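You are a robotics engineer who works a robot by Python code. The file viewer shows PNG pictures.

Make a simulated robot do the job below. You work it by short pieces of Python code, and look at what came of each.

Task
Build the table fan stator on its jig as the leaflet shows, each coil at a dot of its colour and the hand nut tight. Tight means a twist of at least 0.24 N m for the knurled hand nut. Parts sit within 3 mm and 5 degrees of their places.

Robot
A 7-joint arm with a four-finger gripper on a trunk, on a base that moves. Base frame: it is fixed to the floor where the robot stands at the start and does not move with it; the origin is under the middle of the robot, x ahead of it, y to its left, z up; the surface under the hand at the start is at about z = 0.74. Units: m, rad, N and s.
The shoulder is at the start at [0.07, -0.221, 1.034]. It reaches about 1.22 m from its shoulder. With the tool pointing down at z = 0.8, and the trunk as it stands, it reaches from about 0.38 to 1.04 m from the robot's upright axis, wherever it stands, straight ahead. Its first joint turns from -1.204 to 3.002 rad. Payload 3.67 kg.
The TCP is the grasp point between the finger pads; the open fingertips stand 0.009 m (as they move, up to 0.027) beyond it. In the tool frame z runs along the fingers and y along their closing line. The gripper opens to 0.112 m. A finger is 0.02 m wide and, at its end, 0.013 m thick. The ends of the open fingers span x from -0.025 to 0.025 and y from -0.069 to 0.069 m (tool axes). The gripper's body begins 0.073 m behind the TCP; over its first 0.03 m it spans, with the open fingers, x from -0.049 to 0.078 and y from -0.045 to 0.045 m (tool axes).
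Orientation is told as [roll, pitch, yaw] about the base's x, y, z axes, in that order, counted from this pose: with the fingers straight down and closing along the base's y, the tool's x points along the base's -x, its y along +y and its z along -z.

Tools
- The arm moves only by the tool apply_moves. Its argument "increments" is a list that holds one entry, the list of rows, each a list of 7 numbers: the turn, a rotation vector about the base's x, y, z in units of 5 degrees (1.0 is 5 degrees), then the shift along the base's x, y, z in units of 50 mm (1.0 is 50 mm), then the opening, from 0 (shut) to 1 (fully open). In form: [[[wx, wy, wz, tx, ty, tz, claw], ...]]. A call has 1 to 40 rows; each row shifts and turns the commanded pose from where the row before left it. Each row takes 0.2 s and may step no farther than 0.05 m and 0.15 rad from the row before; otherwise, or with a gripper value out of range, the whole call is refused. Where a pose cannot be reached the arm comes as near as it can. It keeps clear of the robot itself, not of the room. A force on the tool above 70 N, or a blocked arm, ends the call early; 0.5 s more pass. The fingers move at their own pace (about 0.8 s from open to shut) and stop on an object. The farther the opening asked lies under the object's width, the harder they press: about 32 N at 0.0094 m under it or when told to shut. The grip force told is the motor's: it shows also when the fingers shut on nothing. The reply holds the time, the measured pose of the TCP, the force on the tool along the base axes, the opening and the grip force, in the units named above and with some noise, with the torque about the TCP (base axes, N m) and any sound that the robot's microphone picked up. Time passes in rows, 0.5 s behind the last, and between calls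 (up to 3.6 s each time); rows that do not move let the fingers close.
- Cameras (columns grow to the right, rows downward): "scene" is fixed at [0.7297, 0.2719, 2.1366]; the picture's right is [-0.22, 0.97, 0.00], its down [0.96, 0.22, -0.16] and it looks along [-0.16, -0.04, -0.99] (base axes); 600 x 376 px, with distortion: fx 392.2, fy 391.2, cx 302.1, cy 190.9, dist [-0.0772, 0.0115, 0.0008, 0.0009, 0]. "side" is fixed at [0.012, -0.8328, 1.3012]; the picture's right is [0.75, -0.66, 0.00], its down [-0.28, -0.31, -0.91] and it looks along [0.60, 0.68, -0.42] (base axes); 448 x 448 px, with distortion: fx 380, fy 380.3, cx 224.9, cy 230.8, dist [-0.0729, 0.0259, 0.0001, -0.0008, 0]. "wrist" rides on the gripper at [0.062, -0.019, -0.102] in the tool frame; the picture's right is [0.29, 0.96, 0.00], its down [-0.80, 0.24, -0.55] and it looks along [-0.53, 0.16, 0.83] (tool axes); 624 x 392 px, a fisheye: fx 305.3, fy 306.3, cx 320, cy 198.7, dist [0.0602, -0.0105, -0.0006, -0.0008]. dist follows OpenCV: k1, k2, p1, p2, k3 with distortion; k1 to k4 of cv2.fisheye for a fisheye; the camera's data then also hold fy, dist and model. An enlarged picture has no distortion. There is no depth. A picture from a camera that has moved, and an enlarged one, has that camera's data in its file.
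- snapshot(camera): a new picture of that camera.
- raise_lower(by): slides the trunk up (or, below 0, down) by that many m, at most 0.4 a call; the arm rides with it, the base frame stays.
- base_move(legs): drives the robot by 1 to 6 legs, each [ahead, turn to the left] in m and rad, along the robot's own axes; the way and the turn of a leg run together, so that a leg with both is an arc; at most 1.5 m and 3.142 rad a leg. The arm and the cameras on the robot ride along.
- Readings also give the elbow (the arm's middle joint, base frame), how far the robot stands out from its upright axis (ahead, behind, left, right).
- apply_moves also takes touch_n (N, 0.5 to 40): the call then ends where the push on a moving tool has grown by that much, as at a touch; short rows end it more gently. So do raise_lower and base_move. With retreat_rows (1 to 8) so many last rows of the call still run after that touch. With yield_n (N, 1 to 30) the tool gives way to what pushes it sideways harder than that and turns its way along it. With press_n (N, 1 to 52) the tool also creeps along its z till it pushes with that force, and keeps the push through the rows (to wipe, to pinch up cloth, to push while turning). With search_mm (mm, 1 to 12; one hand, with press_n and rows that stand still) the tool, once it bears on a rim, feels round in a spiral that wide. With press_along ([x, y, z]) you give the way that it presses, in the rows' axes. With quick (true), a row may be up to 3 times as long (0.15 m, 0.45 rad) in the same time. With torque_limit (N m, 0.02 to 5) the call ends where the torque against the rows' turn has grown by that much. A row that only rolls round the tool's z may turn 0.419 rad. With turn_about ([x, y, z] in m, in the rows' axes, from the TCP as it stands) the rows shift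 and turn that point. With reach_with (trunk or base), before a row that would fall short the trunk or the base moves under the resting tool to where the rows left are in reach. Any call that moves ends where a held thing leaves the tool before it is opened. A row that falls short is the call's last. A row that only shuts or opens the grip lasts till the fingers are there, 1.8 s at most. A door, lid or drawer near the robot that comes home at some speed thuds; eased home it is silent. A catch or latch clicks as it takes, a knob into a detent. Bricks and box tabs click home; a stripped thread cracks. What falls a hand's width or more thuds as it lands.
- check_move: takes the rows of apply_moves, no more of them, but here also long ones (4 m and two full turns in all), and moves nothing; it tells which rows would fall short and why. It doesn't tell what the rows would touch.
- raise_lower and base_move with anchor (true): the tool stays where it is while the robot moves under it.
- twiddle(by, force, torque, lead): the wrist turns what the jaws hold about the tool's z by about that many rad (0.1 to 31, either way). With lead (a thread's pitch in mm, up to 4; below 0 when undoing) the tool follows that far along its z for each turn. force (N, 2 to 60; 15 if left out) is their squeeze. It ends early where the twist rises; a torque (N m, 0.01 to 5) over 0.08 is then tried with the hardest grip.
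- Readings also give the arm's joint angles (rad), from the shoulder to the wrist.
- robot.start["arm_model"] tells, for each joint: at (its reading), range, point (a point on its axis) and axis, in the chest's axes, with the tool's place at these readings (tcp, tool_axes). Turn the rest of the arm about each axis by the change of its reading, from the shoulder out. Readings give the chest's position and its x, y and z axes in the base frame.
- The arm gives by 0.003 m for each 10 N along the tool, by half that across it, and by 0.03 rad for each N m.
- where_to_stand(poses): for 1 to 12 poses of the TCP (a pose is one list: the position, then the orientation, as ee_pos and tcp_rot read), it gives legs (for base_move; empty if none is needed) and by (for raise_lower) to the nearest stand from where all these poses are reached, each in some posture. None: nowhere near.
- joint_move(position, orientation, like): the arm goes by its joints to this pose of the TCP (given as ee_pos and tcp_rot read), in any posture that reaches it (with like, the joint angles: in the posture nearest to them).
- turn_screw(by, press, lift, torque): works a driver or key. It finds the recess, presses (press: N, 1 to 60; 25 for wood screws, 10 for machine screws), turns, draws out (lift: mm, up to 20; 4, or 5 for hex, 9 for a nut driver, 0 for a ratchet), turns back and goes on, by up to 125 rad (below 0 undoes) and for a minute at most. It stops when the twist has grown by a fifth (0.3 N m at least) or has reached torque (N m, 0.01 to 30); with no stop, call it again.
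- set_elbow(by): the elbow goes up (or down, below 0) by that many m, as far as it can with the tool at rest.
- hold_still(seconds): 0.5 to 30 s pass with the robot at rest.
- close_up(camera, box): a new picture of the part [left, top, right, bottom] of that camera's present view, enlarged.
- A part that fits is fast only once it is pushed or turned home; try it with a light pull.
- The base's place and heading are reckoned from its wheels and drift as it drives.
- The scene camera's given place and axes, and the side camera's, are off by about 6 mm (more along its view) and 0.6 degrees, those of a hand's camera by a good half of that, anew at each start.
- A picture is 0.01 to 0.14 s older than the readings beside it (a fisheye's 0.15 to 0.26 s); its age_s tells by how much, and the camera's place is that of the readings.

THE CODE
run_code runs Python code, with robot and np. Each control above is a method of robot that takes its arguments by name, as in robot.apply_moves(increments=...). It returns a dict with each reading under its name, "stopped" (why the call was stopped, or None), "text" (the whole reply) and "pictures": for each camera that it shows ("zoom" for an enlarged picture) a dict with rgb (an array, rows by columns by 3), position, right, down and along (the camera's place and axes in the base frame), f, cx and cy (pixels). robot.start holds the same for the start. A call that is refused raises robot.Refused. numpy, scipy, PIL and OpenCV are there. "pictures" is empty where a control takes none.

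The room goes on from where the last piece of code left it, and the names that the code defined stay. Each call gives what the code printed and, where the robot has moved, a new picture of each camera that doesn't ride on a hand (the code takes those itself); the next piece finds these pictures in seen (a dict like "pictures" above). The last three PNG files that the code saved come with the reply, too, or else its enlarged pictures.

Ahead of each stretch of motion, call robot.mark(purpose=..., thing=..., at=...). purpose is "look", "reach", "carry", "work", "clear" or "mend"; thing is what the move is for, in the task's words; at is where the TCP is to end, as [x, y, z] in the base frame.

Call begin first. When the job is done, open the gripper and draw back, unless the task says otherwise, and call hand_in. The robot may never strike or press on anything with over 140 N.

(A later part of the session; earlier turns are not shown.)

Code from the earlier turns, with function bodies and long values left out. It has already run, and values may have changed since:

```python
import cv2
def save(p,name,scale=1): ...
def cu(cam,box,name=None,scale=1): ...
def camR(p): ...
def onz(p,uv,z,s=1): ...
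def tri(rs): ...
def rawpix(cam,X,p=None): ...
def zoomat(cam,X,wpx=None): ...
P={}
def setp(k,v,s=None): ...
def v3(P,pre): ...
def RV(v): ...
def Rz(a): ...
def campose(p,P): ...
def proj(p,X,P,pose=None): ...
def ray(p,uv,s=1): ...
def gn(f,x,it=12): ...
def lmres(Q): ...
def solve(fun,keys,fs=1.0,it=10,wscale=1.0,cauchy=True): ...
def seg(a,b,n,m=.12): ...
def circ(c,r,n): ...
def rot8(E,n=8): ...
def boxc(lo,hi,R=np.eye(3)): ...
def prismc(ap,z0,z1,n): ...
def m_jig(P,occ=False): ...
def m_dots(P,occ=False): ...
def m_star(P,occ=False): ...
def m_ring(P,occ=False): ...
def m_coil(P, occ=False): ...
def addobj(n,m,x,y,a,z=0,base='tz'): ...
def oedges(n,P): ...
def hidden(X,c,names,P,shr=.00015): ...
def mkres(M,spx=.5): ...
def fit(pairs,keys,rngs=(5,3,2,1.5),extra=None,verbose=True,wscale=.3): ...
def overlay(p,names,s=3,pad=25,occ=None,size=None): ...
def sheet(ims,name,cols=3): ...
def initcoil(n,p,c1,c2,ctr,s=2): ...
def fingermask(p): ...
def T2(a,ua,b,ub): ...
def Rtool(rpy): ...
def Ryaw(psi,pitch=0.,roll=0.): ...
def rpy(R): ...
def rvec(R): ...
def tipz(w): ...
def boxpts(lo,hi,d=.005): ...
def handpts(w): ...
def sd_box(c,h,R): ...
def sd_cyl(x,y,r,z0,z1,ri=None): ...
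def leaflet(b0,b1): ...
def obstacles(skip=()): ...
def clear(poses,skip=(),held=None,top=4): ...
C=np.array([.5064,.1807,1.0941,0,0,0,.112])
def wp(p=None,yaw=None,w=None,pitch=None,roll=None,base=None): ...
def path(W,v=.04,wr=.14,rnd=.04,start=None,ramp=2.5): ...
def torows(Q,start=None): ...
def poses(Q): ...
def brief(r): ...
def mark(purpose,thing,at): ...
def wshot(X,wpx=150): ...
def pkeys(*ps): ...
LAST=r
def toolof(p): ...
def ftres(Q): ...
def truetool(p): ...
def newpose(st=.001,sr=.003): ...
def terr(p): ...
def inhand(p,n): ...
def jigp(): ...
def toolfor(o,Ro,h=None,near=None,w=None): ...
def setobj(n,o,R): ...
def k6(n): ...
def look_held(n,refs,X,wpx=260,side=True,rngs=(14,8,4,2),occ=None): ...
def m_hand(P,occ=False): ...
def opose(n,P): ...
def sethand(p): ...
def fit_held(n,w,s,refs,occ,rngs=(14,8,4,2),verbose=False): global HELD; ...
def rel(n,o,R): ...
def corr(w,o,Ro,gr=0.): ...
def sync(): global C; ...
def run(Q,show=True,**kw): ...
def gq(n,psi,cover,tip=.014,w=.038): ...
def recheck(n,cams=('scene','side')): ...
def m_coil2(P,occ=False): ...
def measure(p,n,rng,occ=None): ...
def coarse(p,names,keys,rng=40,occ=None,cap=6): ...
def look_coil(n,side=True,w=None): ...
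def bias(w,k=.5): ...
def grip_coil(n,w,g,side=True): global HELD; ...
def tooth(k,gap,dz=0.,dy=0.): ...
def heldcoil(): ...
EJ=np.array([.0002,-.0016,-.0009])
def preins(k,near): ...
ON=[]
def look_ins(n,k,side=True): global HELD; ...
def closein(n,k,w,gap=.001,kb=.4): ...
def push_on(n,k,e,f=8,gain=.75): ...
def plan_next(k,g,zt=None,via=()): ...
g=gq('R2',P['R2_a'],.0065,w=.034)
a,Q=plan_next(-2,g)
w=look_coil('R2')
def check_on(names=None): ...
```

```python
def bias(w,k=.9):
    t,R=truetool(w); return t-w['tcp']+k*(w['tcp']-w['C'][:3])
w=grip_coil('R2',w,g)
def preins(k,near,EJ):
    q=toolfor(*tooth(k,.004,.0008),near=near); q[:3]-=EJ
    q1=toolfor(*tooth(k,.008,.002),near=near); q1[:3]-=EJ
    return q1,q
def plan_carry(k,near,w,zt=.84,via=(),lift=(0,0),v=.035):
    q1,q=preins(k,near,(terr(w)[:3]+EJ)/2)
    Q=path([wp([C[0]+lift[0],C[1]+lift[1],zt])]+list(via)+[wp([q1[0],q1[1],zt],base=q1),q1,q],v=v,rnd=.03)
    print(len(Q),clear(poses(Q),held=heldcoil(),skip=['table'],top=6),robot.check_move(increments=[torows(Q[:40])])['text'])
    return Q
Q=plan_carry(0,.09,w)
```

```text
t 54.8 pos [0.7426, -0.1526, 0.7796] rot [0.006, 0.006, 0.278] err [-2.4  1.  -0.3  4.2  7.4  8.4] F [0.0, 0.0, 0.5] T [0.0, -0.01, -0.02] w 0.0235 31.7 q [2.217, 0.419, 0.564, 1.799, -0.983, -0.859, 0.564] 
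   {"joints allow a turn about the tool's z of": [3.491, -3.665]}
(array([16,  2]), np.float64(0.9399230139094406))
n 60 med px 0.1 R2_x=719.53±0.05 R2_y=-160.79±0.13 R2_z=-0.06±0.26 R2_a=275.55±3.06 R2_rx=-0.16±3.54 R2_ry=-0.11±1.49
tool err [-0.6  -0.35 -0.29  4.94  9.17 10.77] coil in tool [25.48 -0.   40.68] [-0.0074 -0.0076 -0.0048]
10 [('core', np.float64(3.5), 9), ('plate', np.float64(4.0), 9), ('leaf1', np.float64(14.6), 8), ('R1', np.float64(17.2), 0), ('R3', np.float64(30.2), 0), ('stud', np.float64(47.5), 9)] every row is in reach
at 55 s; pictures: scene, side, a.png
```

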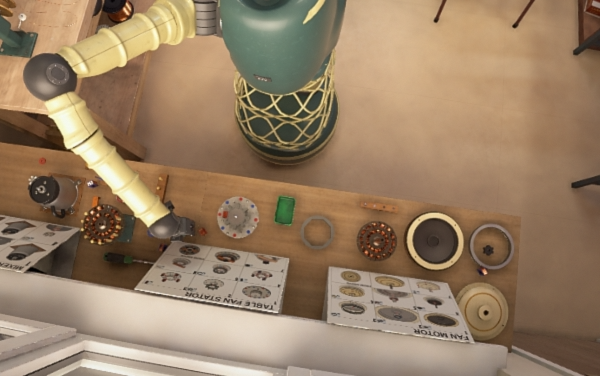

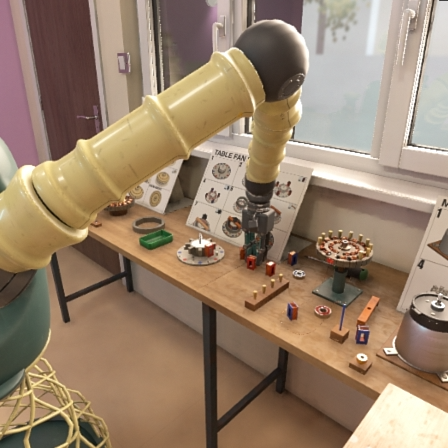

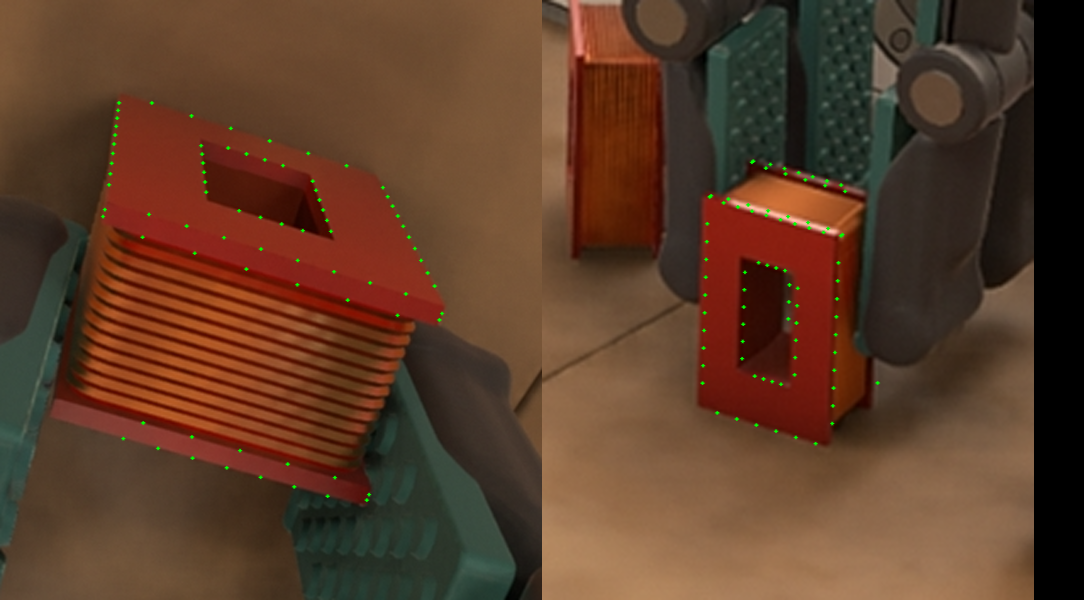

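```python
def rebase(w,k=.6):
    global C
    R=RV(terr(w)[3:]*k)@Rtool(C[3:6]); a=rpy(R); a[2]+=2*np.pi*np.round((C[5]-a[2])/(2*np.pi)); C=np.r_[C[:3],a,C[6]]
rebase(w); Q=plan_carry(0,.09,w)
mark('carry','red coil',toolfor(*tooth(0,-.016),near=.09))
run(Q)
w,e=look_ins('R2',0)
if np.abs(e[1:3]).max()<.004: w,e=closein('R2',0,w,gap=.0012,kb=1.)
```

```text
10 [('core', np.float64(3.5), 9), ('plate', np.float64(4.0), 9), ('leaf1', np.float64(14.6), 8), ('R1', np.float64(17.1), 0), ('R3', np.float64(30.1), 0), ('stud', np.float64(47.5), 9)] every row is in reach
t 57.2 pos [0.7424, 0.0173, 0.7926] rot [0.014, 0.009, 0.097] err [-2.8  1.7  0.5  6.4  2.  -0.2] F [-0.5, 0.0, -0.2] T [0.03, -0.03, 0.02] w 0.0235 32.1 q [2.19, 0.159, 0.661, 1.703, -0.841, -0.848, 0.86] 
   {"joints allow a turn about the tool's z of": [2.793, -4.014]}
(array([6, 3]), np.float64(0.8332539620818246))
n 257 med px 0.23 R2_x=716.90±0.06 R2_y=13.82±0.11 R2_z=13.57±0.14 R2_a=96.12±2.33 R2_rx=3.25±3.08 R2_ry=2.04±2.07 p18_tx=0.06±0.03 p18_ty=-0.78±0.05 p18_tz=0.46±0.11 p18_rx=-3.77±1.17 p18_ry=3.01±1.41 p18_rz=3.15±0.71
tool err [-2.61  0.47  1.32  3.15  2.29  4.82] in hand [25.44 -0.1  40.86] [-0.0075 -0.0076 -0.0058]
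gap, side, height, rot: [1.7  1.58 2.59 3.24 2.05 3.83]
t 57.9 pos [0.7444, 0.0161, 0.7893] rot [0.014, 0.009, 0.097] err [-0.4  2.1 -0.2  6.3  2.1 -1.2] F [0.0, 0.0, -0.2] T [0.02, -0.05, -0.02] w 0.0235 31.6 q [2.189, 0.159, 0.658, 1.703, -0.843, -0.845, 0.859] 
   {"joints allow a turn about the tool's z of": [2.793, -4.014]}
(array([ 3, -1]), np.float64(0.7923361242496005))
n 250 med px 0.25 R2_x=717.06±0.07 R2_y=13.30±0.11 R2_z=11.40±0.16 R2_a=96.16±2.36 R2_rx=3.56±3.18 R2_ry=3.56±2.00 p19_tx=0.15±0.03 p19_ty=-0.10±0.05 p19_tz=0.92±0.12 p19_rx=-2.11±1.24 p19_ry=2.80±1.35 p19_rz=5.22±0.70
tool err [-1.94  1.5   1.62  2.95  3.31  3.51] in hand [25.47 -0.06 40.8 ] [-0.0072 -0.007  -0.0054]
gap, side, height, rot: [1.81 1.05 0.43 3.55 3.56 3.87]
at 58 s; pictures: scene, side, a.png
```

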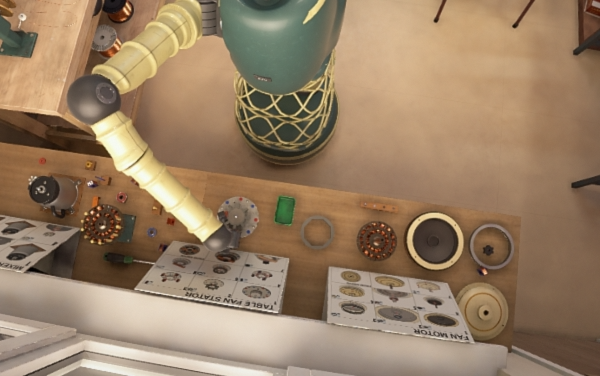

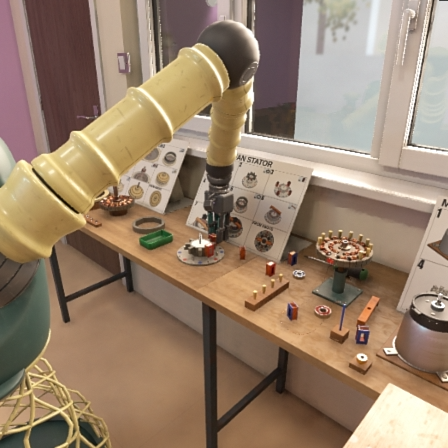

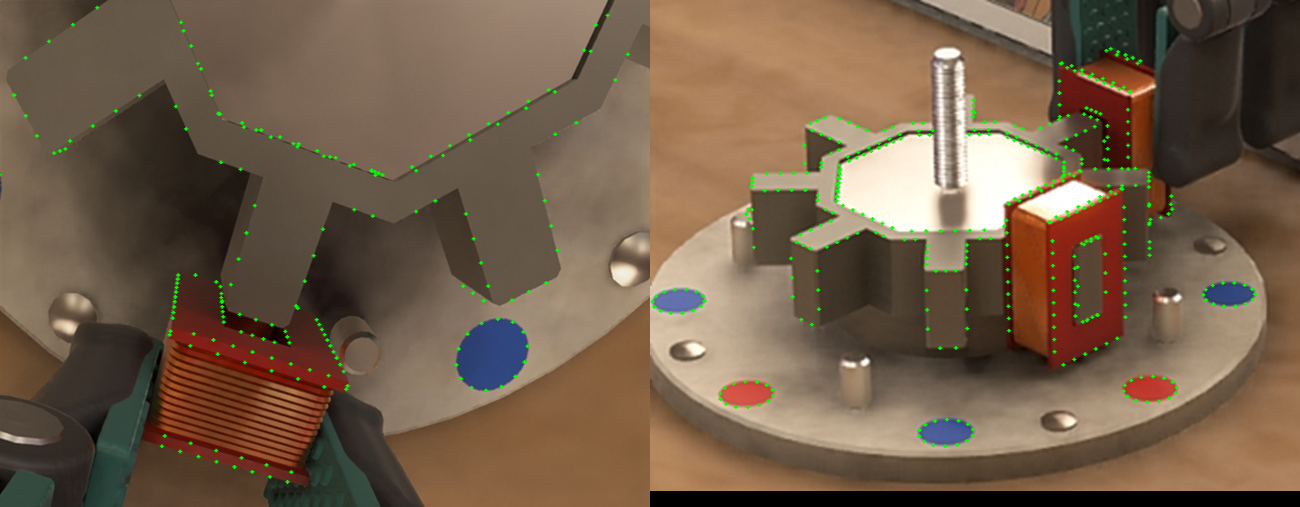

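```python
def slide_on(n,k,e,gain=.85,extra=.0018,touch=5):
    o,R=tooth(k,0); d=-R@[0,e[1],e[2]]*gain; L=e[0]+.0159+extra
    mark('work',('red' if n[0]=='R' else 'blue')+' coil',C[:3]+d-R[:,0]*(L-extra))
    st=np.array([.3,.8,1.2,1.5,2.2,3,3,2.6,1.8,1.2,.9,.7,.5]); u=np.cumsum(st)/st.sum()
    Q=np.array([wp(C[:3]+d-R[:,0]*L*x) for x in u])
    r=run(Q,touch_n=touch)
    return look_ins(n,k)
w,e=slide_on('R2',0,e)
```

```text
t 59.7 pos [0.7407, 0.0136, 0.7903] rot [0.014, 0.009, 0.097] err [15.2  2.2  1.1  6.3  2.1 -1.2] F [0.9, 0.0, -0.2] T [0.0, 0.0, 0.05] w 0.0235 31.6 q [2.189, 0.166, 0.661, 1.712, -0.853, -0.846, 0.867] STOP:stopped in row 6: the force on the tool changed by as much as was asked; the commanded pose now lies on the row's line, as far along as the tool got
   {"joints allow a turn about the tool's z of": [2.793, -4.014], 'stopped in row 6': "the force on the tool changed by as much as was asked; the commanded pose now lies on the row's line, as far along as the tool got"}
(array([13,  5]), np.float64(0.8624423056820799))
n 233 med px 0.28 R2_x=714.44±0.08 R2_y=11.26±0.13 R2_z=9.91±0.15 R2_a=95.94±2.40 R2_rx=4.27±3.45 R2_ry=3.60±2.30 p20_tx=0.13±0.03 p20_ty=-1.38±0.04 p20_tz=-0.97±0.12 p20_rx=-5.10±1.21 p20_ry=2.83±1.51 p20_rz=4.95±0.72
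tool err [14.74  2.12  0.62  1.6   3.44  3.96] in hand [25.42  0.03 40.94] [-0.0051 -0.0073 -0.0061]
gap, side, height, rot: [-1.   -0.74 -1.07  4.26  3.61  3.66]
at 60 s; pictures: scene, side, a.png
```

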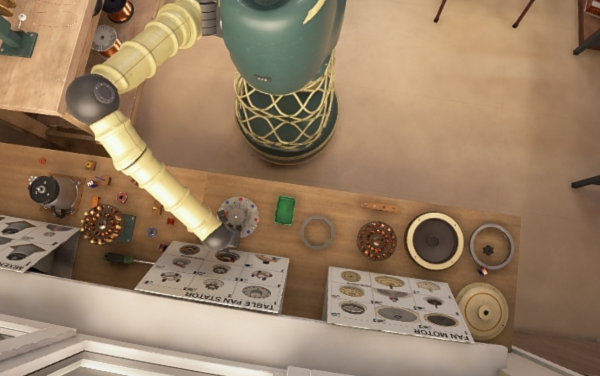

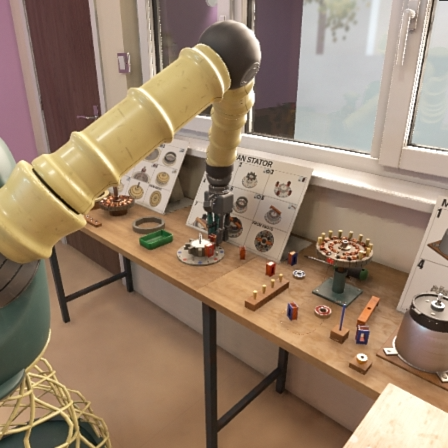

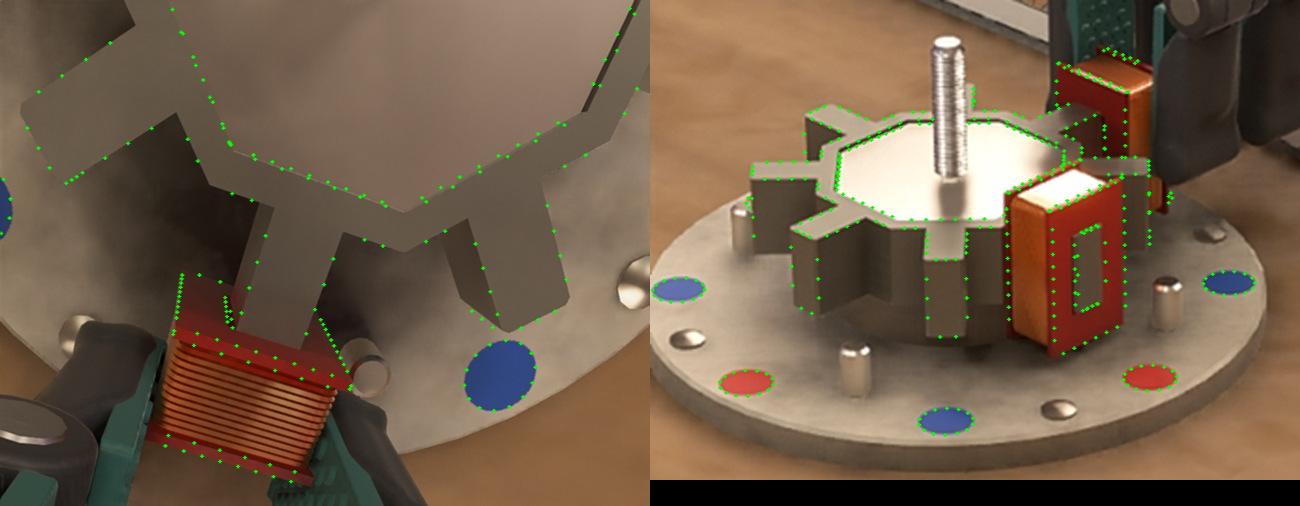

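```python
def sync_line(d):
    global C
    C=C.copy(); C[:3]+=d*((np.array(LAST['ee_pos'])-C[:3])@d)
o,R=tooth(0,0); sync_line(R[:,0])
def press_on(n,k,e,gain=.5,f=8,rows=4,**kw):
    o,R=tooth(k,0); d=-R@[0,e[1],e[2]]*gain
    mark('work',('red' if n[0]=='R' else 'blue')+' coil',C[:3]+d-R[:,0]*(e[0]+.0159))
    q=wp(C[:3]+d)
    r=run(np.array([q]*rows),press_n=f,press_along=[float(x) for x in -R[:,0]],**kw)
    if 'now the measured' not in r['text']: sync_line(R[:,0])
    return look_ins(n,k)
w,e=press_on('R2',0,e)
```

```text
t 60.8 pos [0.7348, 0.0129, 0.7913] rot [0.014, 0.009, 0.095] err [-5.9 -0.3  1.6  6.3  2.1 -3.2] F [0.5, 0.8, 0.7] T [0.02, 0.09, -0.04] w 0.0235 31.9 q [2.194, 0.166, 0.66, 1.723, -0.853, -0.84, 0.873] 
   {'mean force': [1.37, 0.14, 1.76], "joints allow a turn about the tool's z of": [2.793, -4.014]}
(array([13, -6]), np.float64(0.8336840998078956))
n 240 med px 0.28 R2_x=711.20±0.08 R2_y=11.68±0.13 R2_z=10.23±0.16 R2_a=93.91±2.44 R2_rx=5.50±3.51 R2_ry=6.41±2.23 p21_tx=1.27±0.03 p21_ty=-1.16±0.04 p21_tz=0.28±0.13 p21_rx=-4.24±1.28 p21_ry=4.40±1.39 p21_rz=3.30±0.69
tool err [2.29 1.23 0.26 2.97 6.28 1.96] in hand [25.45 -0.   40.86] [-0.0055 -0.0072 -0.0061]
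gap, side, height, rot: [-4.18 -0.02 -0.75  5.49  6.41  1.63]
at 61 s; pictures: scene, side, a.png
```

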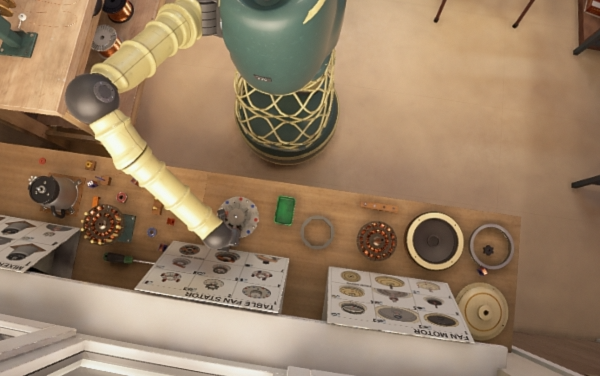

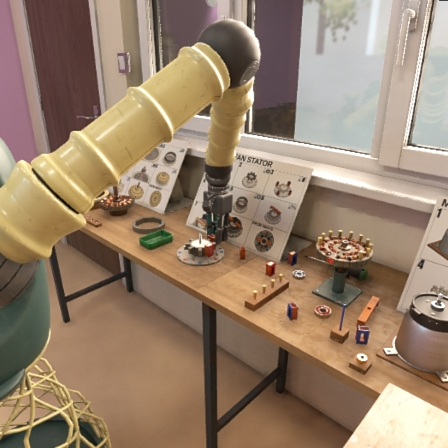

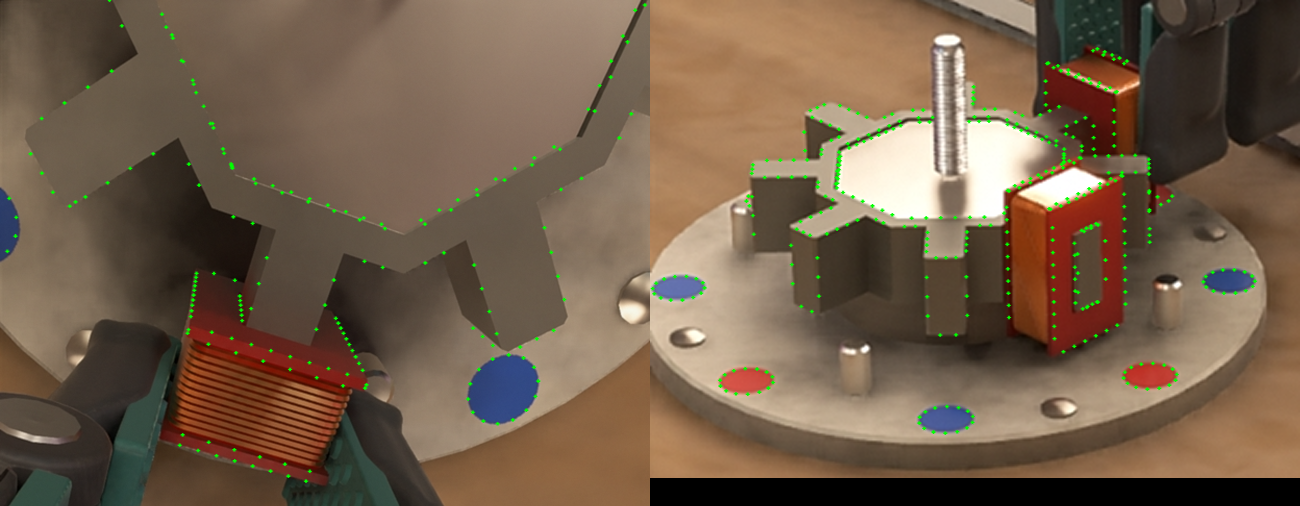

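```python
w,e=press_on('R2',0,e,gain=.3,rows=13)
```

```text
t 63.6 pos [0.7248, 0.0136, 0.7913] rot [0.016, 0.004, 0.095] err [-10.    1.    1.4   8.8  -2.7  -3.2] F [8.5, 0.5, 0.4] T [-0.02, -0.11, -0.07] w 0.0235 31.3 q [2.213, 0.164, 0.651, 1.758, -0.859, -0.817, 0.892] 
   {'mean force': [4.26, 0.43, 0.47], "joints allow a turn about the tool's z of": [2.618, -4.014]}
(array([-1,  1]), np.float64(0.9093473602741365))
n 238 med px 0.31 R2_x=699.68±0.32 R2_y=11.26±0.52 R2_z=10.51±0.16 R2_a=97.41±4.14 R2_rx=21.22±12.78 R2_ry=-11.74±8.48 p22_tx=-0.09±0.03 p22_ty=0.24±0.04 p22_tz=-0.31±0.10 p22_rx=-4.07±1.57 p22_ry=0.18±1.74 p22_rz=2.13±0.56
tool err [-0.15  0.98  0.9   1.92 -4.25  0.21] in hand [25.04  0.68 41.19] [ 0.0122 -0.0149 -0.0009]
gap, side, height, rot: [-15.7    0.62  -0.47  21.25 -11.69   5.13]
at 64 s; pictures: scene, side, a.png
```

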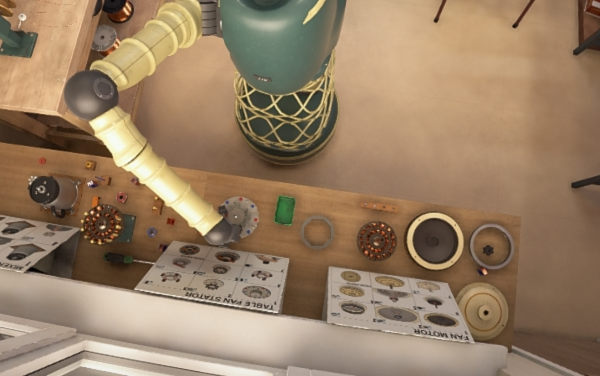

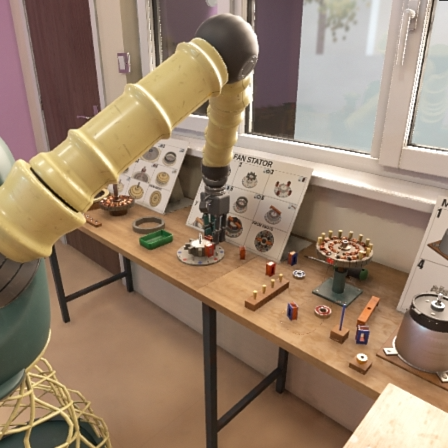

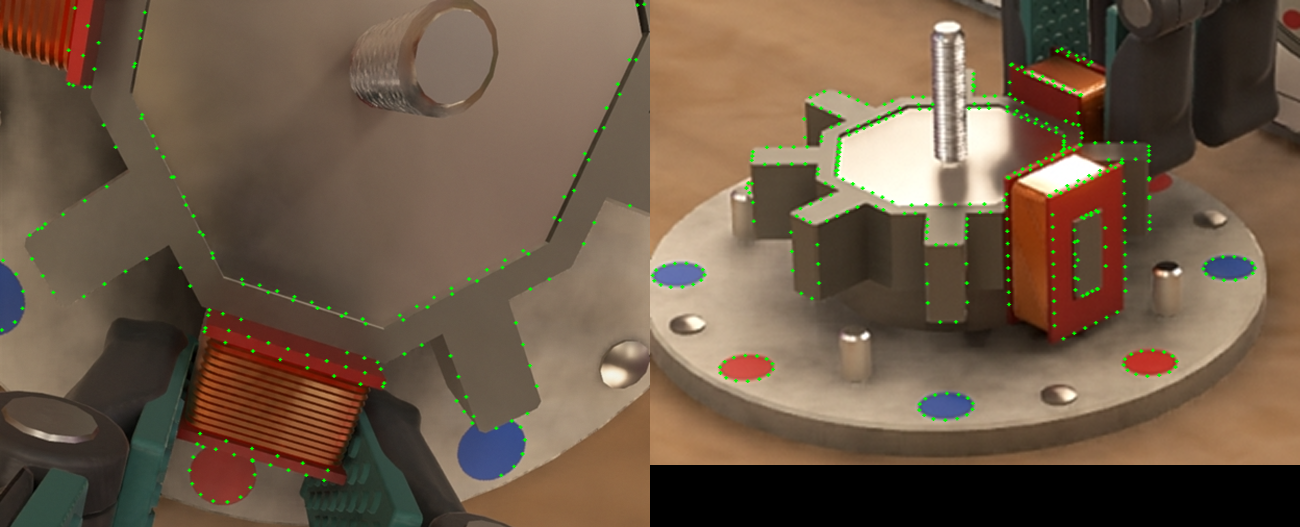

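```python
def seated(n,k):
    ON.append(n); setobj(n,*tooth(k,-.0158,-.0003))
def plan_next(k,g,zt=.835,via=(),w=.031,back=.006,v=.04):
    o,R=tooth(k,0); a=wp(w=w); b=wp(C[:3]+R[:,0]*back+[0,0,.004],base=a,roll=0,pitch=0)
    Q=path([b,wp([b[0],b[1],zt]+R[:,0]*.003,base=b)]+list(via)+[wp([g[0],g[1],max(zt,g[2]+.05)],base=g),wp([g[0],g[1],P['tz']+.073],base=g)],start=a,rnd=.03,v=v)
    c=clear(poses(Q),skip=['core']); ck=robot.check_move(increments=[torows(Q[:40],a)])['text']
    print(len(Q),c,clear(poses([g])),ck)
    return a,Q,(c[0][1]>5 and ck.startswith('every'))
def go_next(a,Q,g,cur,nxt):
    mark('clear',cur,Q[3]); run(np.array([a]),show=False)
    mark('reach',nxt,g); return run(Q)
seated('R2',0)
g=gq('R3',P['R3_a']+np.pi,.0065,w=.034)
a,Q,ok=plan_next(0,g)
if ok:
    go_next(a,Q,g,'red coil','red coil'); w=look_coil('R3'); check_on()
```

```text
15 [('R3', np.float64(9.4), 14), ('plate', np.float64(20.8), 0), ('table', np.float64(29.1), 0), ('leaf1', np.float64(29.7), 0)] [('R3', np.float64(5.0), 0), ('table', np.float64(13.9), 0), ('leaf1', np.float64(32.5), 0), ('strip', np.float64(46.6), 0)] every row is in reach
t 68.1 pos [0.7283, -0.1945, 0.8121] rot [0.0, 0.0, 1.631] err [-3.3  0.4 -0.1  0.   0.   0.6] F [-1.1, 0.6, -0.3] T [-0.03, 0.01, -0.01] w 0.0344 0.1 q [2.162, 0.641, 0.757, 1.854, -1.189, -1.066, -0.714] 
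   {"joints allow a turn about the tool's z of": [4.887, -2.269]}
(array([-9,  5]), np.float64(0.9710143285095119))
n 58 med px 0.16 p23_tx=-0.75±0.13 p23_ty=-0.80±0.09 p23_tz=-0.12±0.29 p23_rx=-2.78±1.31 p23_ry=0.69±2.24 p23_rz=-0.21±2.99 R3_a=-1508.11±4.20
tool err [-2.47 -0.08 -0.35 -2.49  1.75  2.37] coil in tool [25.9  -2.54 72.7 ] [ 0.0019  0.0024 -3.1409]
at 68 s; pictures: scene, side, a.png, b.png
```

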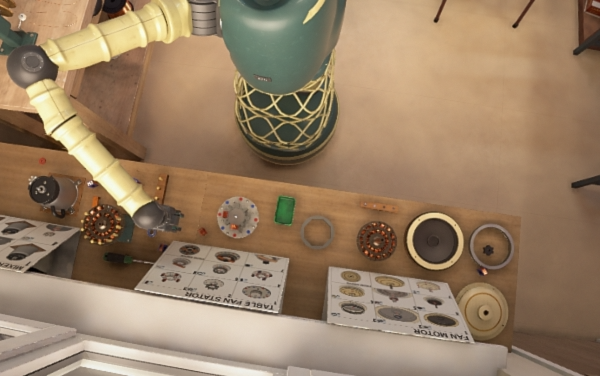

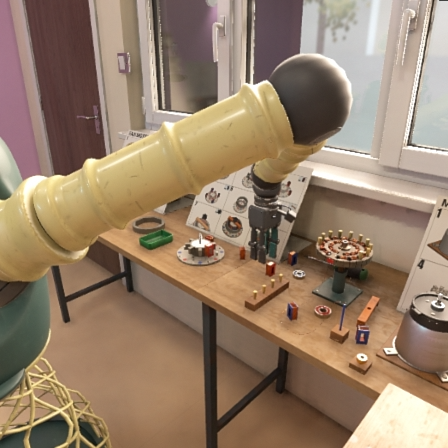

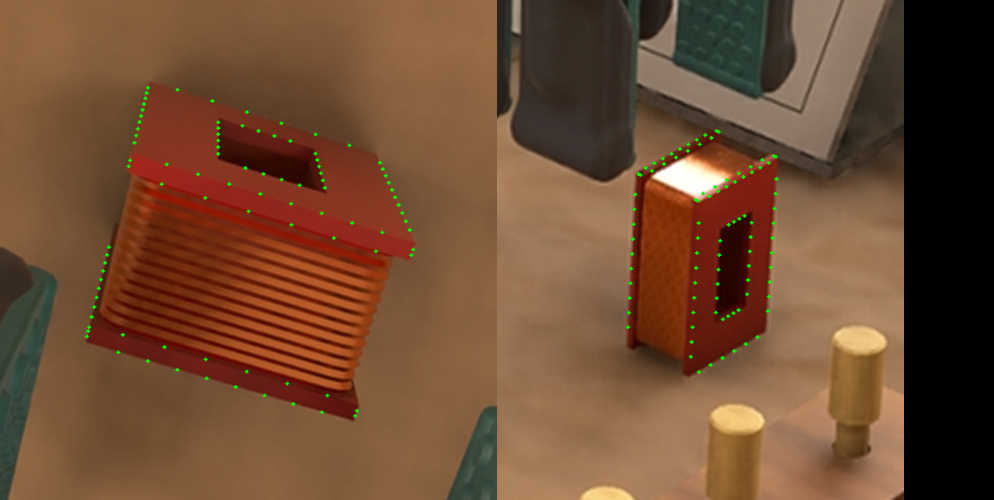

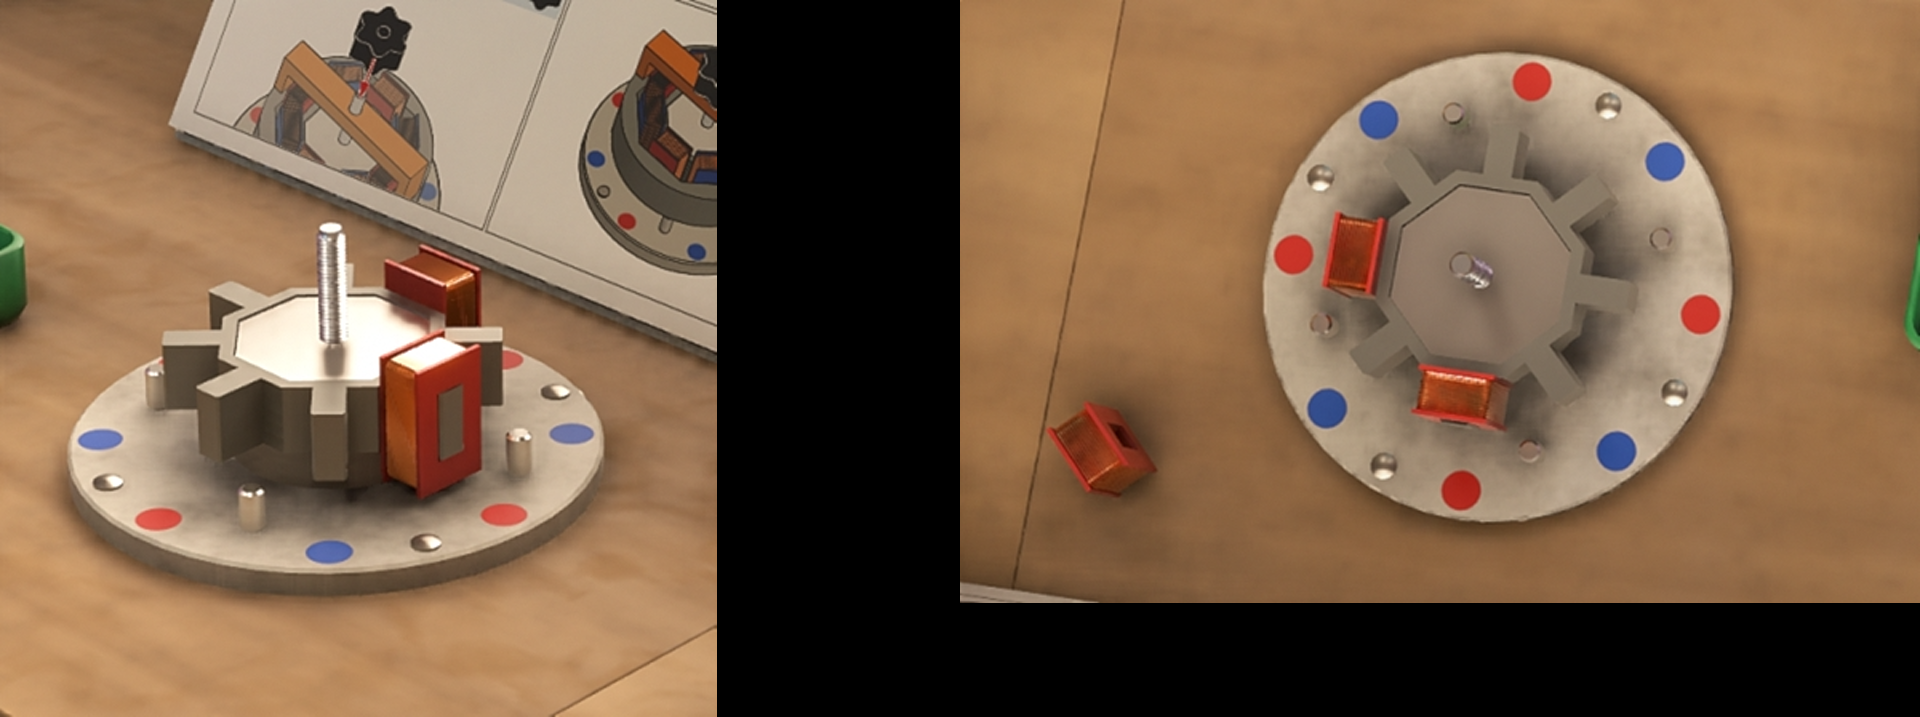

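```python
print(LAST['elbow'])
def preins(k,near,E):
    q=toolfor(*tooth(k,.0045,.0),near=near); q[:3]-=E
    q1=toolfor(*tooth(k,.010,.0005),near=near); q1[:3]-=E
    return q1,q
def plan_carry(k,near,w,zt=.84,via=(),lift=(0,0),v=.035,zt2=None):
    q1,q=preins(k,near,terr(w)[:3]*[1,1,0]+[0,0,.0003])
    Q=path([wp([C[0]+lift[0],C[1]+lift[1],zt])]+list(via)+[wp([q1[0],q1[1],zt2 or zt],base=q1),q1],v=v,rnd=.03)
    Q=np.vstack([Q,(q1+q)/2,q])
    c=clear(poses(Q),held=heldcoil(),skip=['table'],top=6); ck=robot.check_move(increments=[torows(Q[:40])])['text']
    print(len(Q),[(a,float(b),i) for a,b,i in c],ck)
    return Q,ck.startswith('every') and all(d>5 or (a in('core','plate') and i>=len(Q)-5) for a,d,i in c)
w=grip_coil('R3',w,g)
Q,ok=plan_carry(2,1.66,w,zt=.872)
if ok and abs(LAST['grip_width']-.0235)<.001:
    mark('carry','red coil',toolfor(*tooth(2,-.016),near=1.66)); run(Q); w,e=look_ins('R3',2)
```

```text
[0.4415, -0.5133, 1.2524]
t 69.7 pos [0.7316, -0.1942, 0.7801] rot [0.002, -0.002, 1.63] err [-2.2  0.6 -0.5  1.9  2.1 -3.5] F [0.1, 0.8, 0.2] T [-0.01, -0.02, 0.02] w 0.0236 32.2 q [2.128, 0.625, 0.733, 1.845, -1.21, -1.021, -0.705] 
   {"joints allow a turn about the tool's z of": [5.061, -2.269]}
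(array([ 6, 18]), np.float64(0.8775695083056014))
n 59 med px 0.11 R3_x=733.20±0.12 R3_y=-220.82±0.07 R3_z=-0.04±0.30 R3_a=-1508.68±3.26 R3_rx=1.43±3.86 R3_ry=-0.04±1.60
tool err [-2.04 -0.57 -0.91 -1.12  2.27 -2.36] coil in tool [25.5  -0.03 40.5 ] [-0.0038 -0.0009  0.0018]
18 [('plate', 2.3, 17), ('core', 4.1, 17), ('stud', 18.9, 10), ('tray', 20.2, 15), ('strip', 38.6, 0), ('leaf1', 43.6, 0)] every row is in reach
t 73.6 pos [0.6539, 0.0918, 0.7896] rot [0.008, 0.0, 1.666] err [-1.5 -0.1 -0.8  0.5  4.3  4.7] F [0.1, -0.3, -1.2] T [0.04, 0.03, 0.02] w 0.0236 31.7 q [2.103, 0.183, 0.899, 1.841, -1.107, -0.955, -0.344] 
   {"joints allow a turn about the tool's z of": [3.316, -2.793]}
(array([ 7, -6]), np.float64(0.7934034388363855))
n 228 med px 0.16 R3_x=655.32±0.10 R3_y=67.78±0.06 R3_z=11.26±0.20 R3_a=1672.02±2.43 R3_rx=6.92±2.78 R3_ry=0.15±2.05 p25_tx=0.64±0.05 p25_ty=0.81±0.03 p25_tz=1.60±0.14 p25_rx=-0.48±1.77 p25_ry=2.33±1.52 p25_rz=3.26±0.79
tool err [-2.3   1.38  0.47 -0.83  6.3   8.46] in hand [25.53 -0.05 40.39] [-0.0032 -0.001   0.0023]
gap, side, height, rot: [6.42 0.09 0.28 6.92 0.18 8.94]
at 74 s; pictures: scene, side, a.png
```

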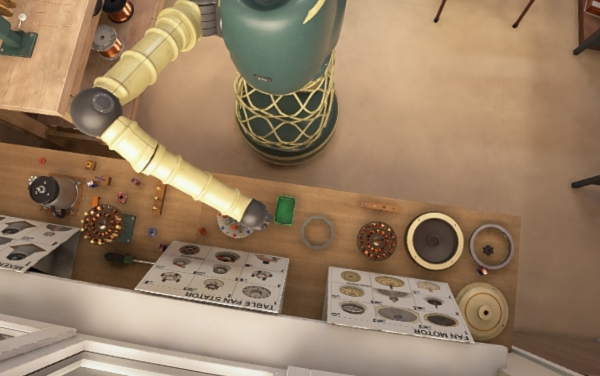

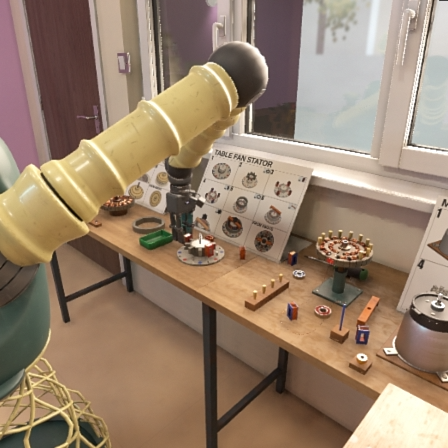

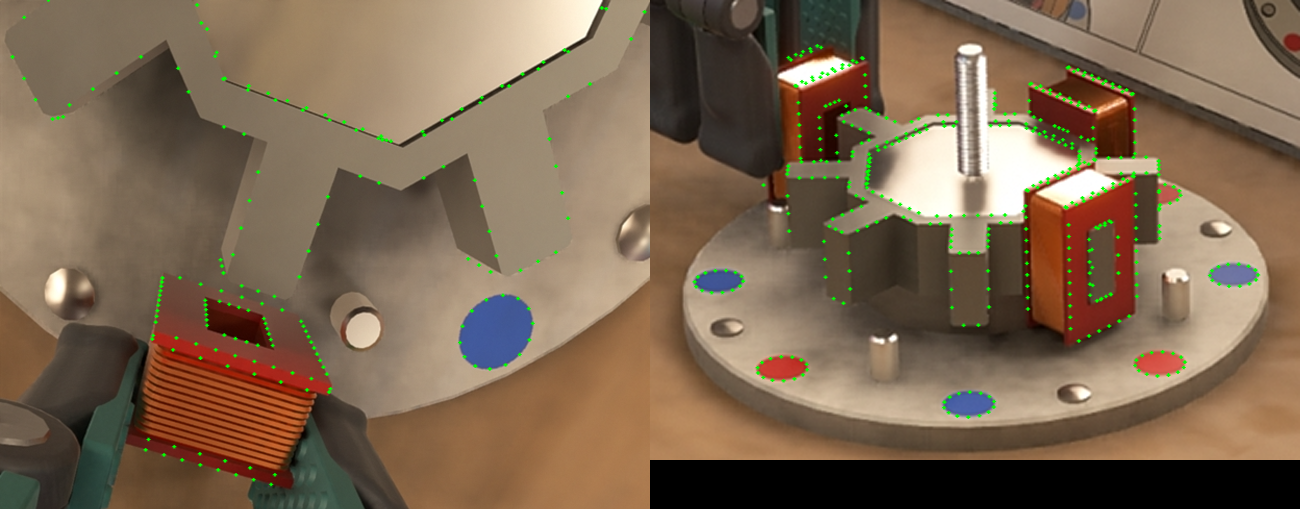

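```python
def press_on(n,k,e,gain=.7,f=8,rows=17,**kw):
    o,R=tooth(k,0); d=-R@[0,e[1],e[2]]*gain; fw=-R[:,0]*max(0,e[0]-.003)
    mark('work',('red' if n[0]=='R' else 'blue')+' coil',C[:3]+d-R[:,0]*(e[0]+.0159))
    Q=np.array([wp(C[:3]+d+fw*min(1,(i+1)/3)) for i in range(rows)])
    r=run(Q,press_n=f,press_along=[float(x) for x in -R[:,0]],**kw)
    if 'now the measured' not in r['text']: sync_line(R[:,0])
    return look_ins(n,k)
w,e=press_on('R3',2,e)
```

```text
t 77.2 pos [0.6554, 0.0706, 0.792] rot [0.008, -0.005, 1.664] err [ -0.4 -17.9   1.8   5.5   4.8   2.7] F [-1.2, 8.0, 0.3] T [0.12, 0.02, -0.06] w 0.0236 31.6 q [2.115, 0.218, 0.88, 1.864, -1.112, -0.942, -0.361] 
   {'mean force': [-0.6, 3.68, 0.31], "joints allow a turn about the tool's z of": [3.316, -2.618]}
(array([-3,  8]), np.float64(0.8430705650825626))
n 254 med px 0.25 R3_x=656.97±0.42 R3_y=45.35±0.17 R3_z=10.79±0.12 R3_a=1671.61±3.81 R3_rx=16.69±11.02 R3_ry=-2.27±4.75 p26_tx=-0.10±0.04 p26_ty=-1.17±0.03 p26_tz=0.14±0.09 p26_rx=-5.08±1.58 p26_ry=-0.76±1.17 p26_rz=4.04±0.53
tool err [-2.23 -0.05  0.26  0.41  3.58  6.48] in hand [25.44  0.43 40.43] [ 0.0094 -0.0024  0.0038]
gap, side, height, rot: [-16.06   0.51  -0.19  16.7   -2.2    8.53]
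at 77 s; pictures: scene, side, a.png
```

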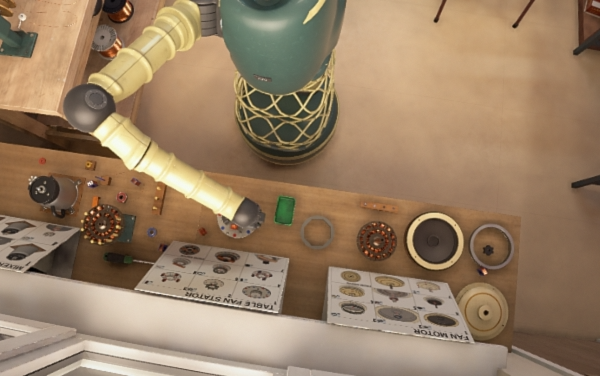

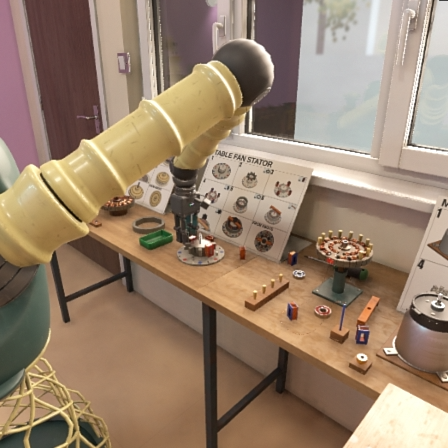

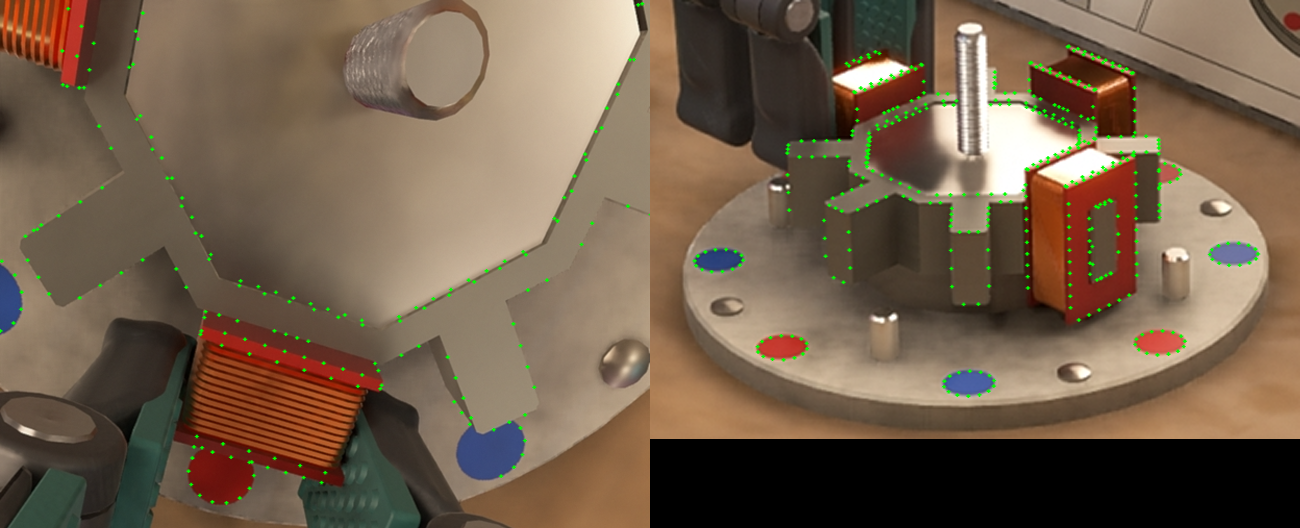

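```python
seated('R3',2)
g=gq('R1',P['R1_a']+np.pi,.0042,tip=.015,w=.034)
a,Q,ok=plan_next(2,g,zt=.86)
if ok:
    go_next(a,Q,g,'red coil','red coil'); w=look_coil('R1'); check_on(); print(LAST['elbow'])
```

```text
11 [('R1', np.float64(9.4), 10), ('stud', np.float64(20.3), 4), ('plate', np.float64(20.7), 0), ('table', np.float64(29.0), 0)] [('R1', np.float64(5.0), 0), ('plate', np.float64(6.6), 0), ('table', np.float64(14.9), 0), ('leaf1', np.float64(26.9), 0)] every row is in reach
t 81.2 pos [0.7183, -0.0822, 0.8117] rot [0.004, -0.003, 2.422] err [-1.2 -2.2 -0.5 -1.   4.9  3.5] F [0.4, -0.3, -0.4] T [0.0, 0.03, -0.03] w 0.0346 0.0 q [2.065, 0.517, 0.916, 1.843, -1.222, -1.108, -1.321] 
   {"joints allow a turn about the tool's z of": [5.411, -1.745]}
(array([-4, 11]), np.float64(0.945943586995367))
n 56 med px 0.22 p27_tx=1.20±0.12 p27_ty=-1.08±0.11 p27_tz=1.50±0.29 p27_rx=-0.43±2.04 p27_ry=0.14±1.97 p27_rz=-0.04±2.99 R1_a=-721.87±4.18
tool err [-2.41 -2.58 -0.34 -2.54  3.31  2.25] coil in tool [28.47 -3.76 72.62] [ 0.0041 -0.0008  3.1406]
[0.4886, -0.453, 1.2343]
at 81 s; pictures: scene, side, a.png, b.png
```

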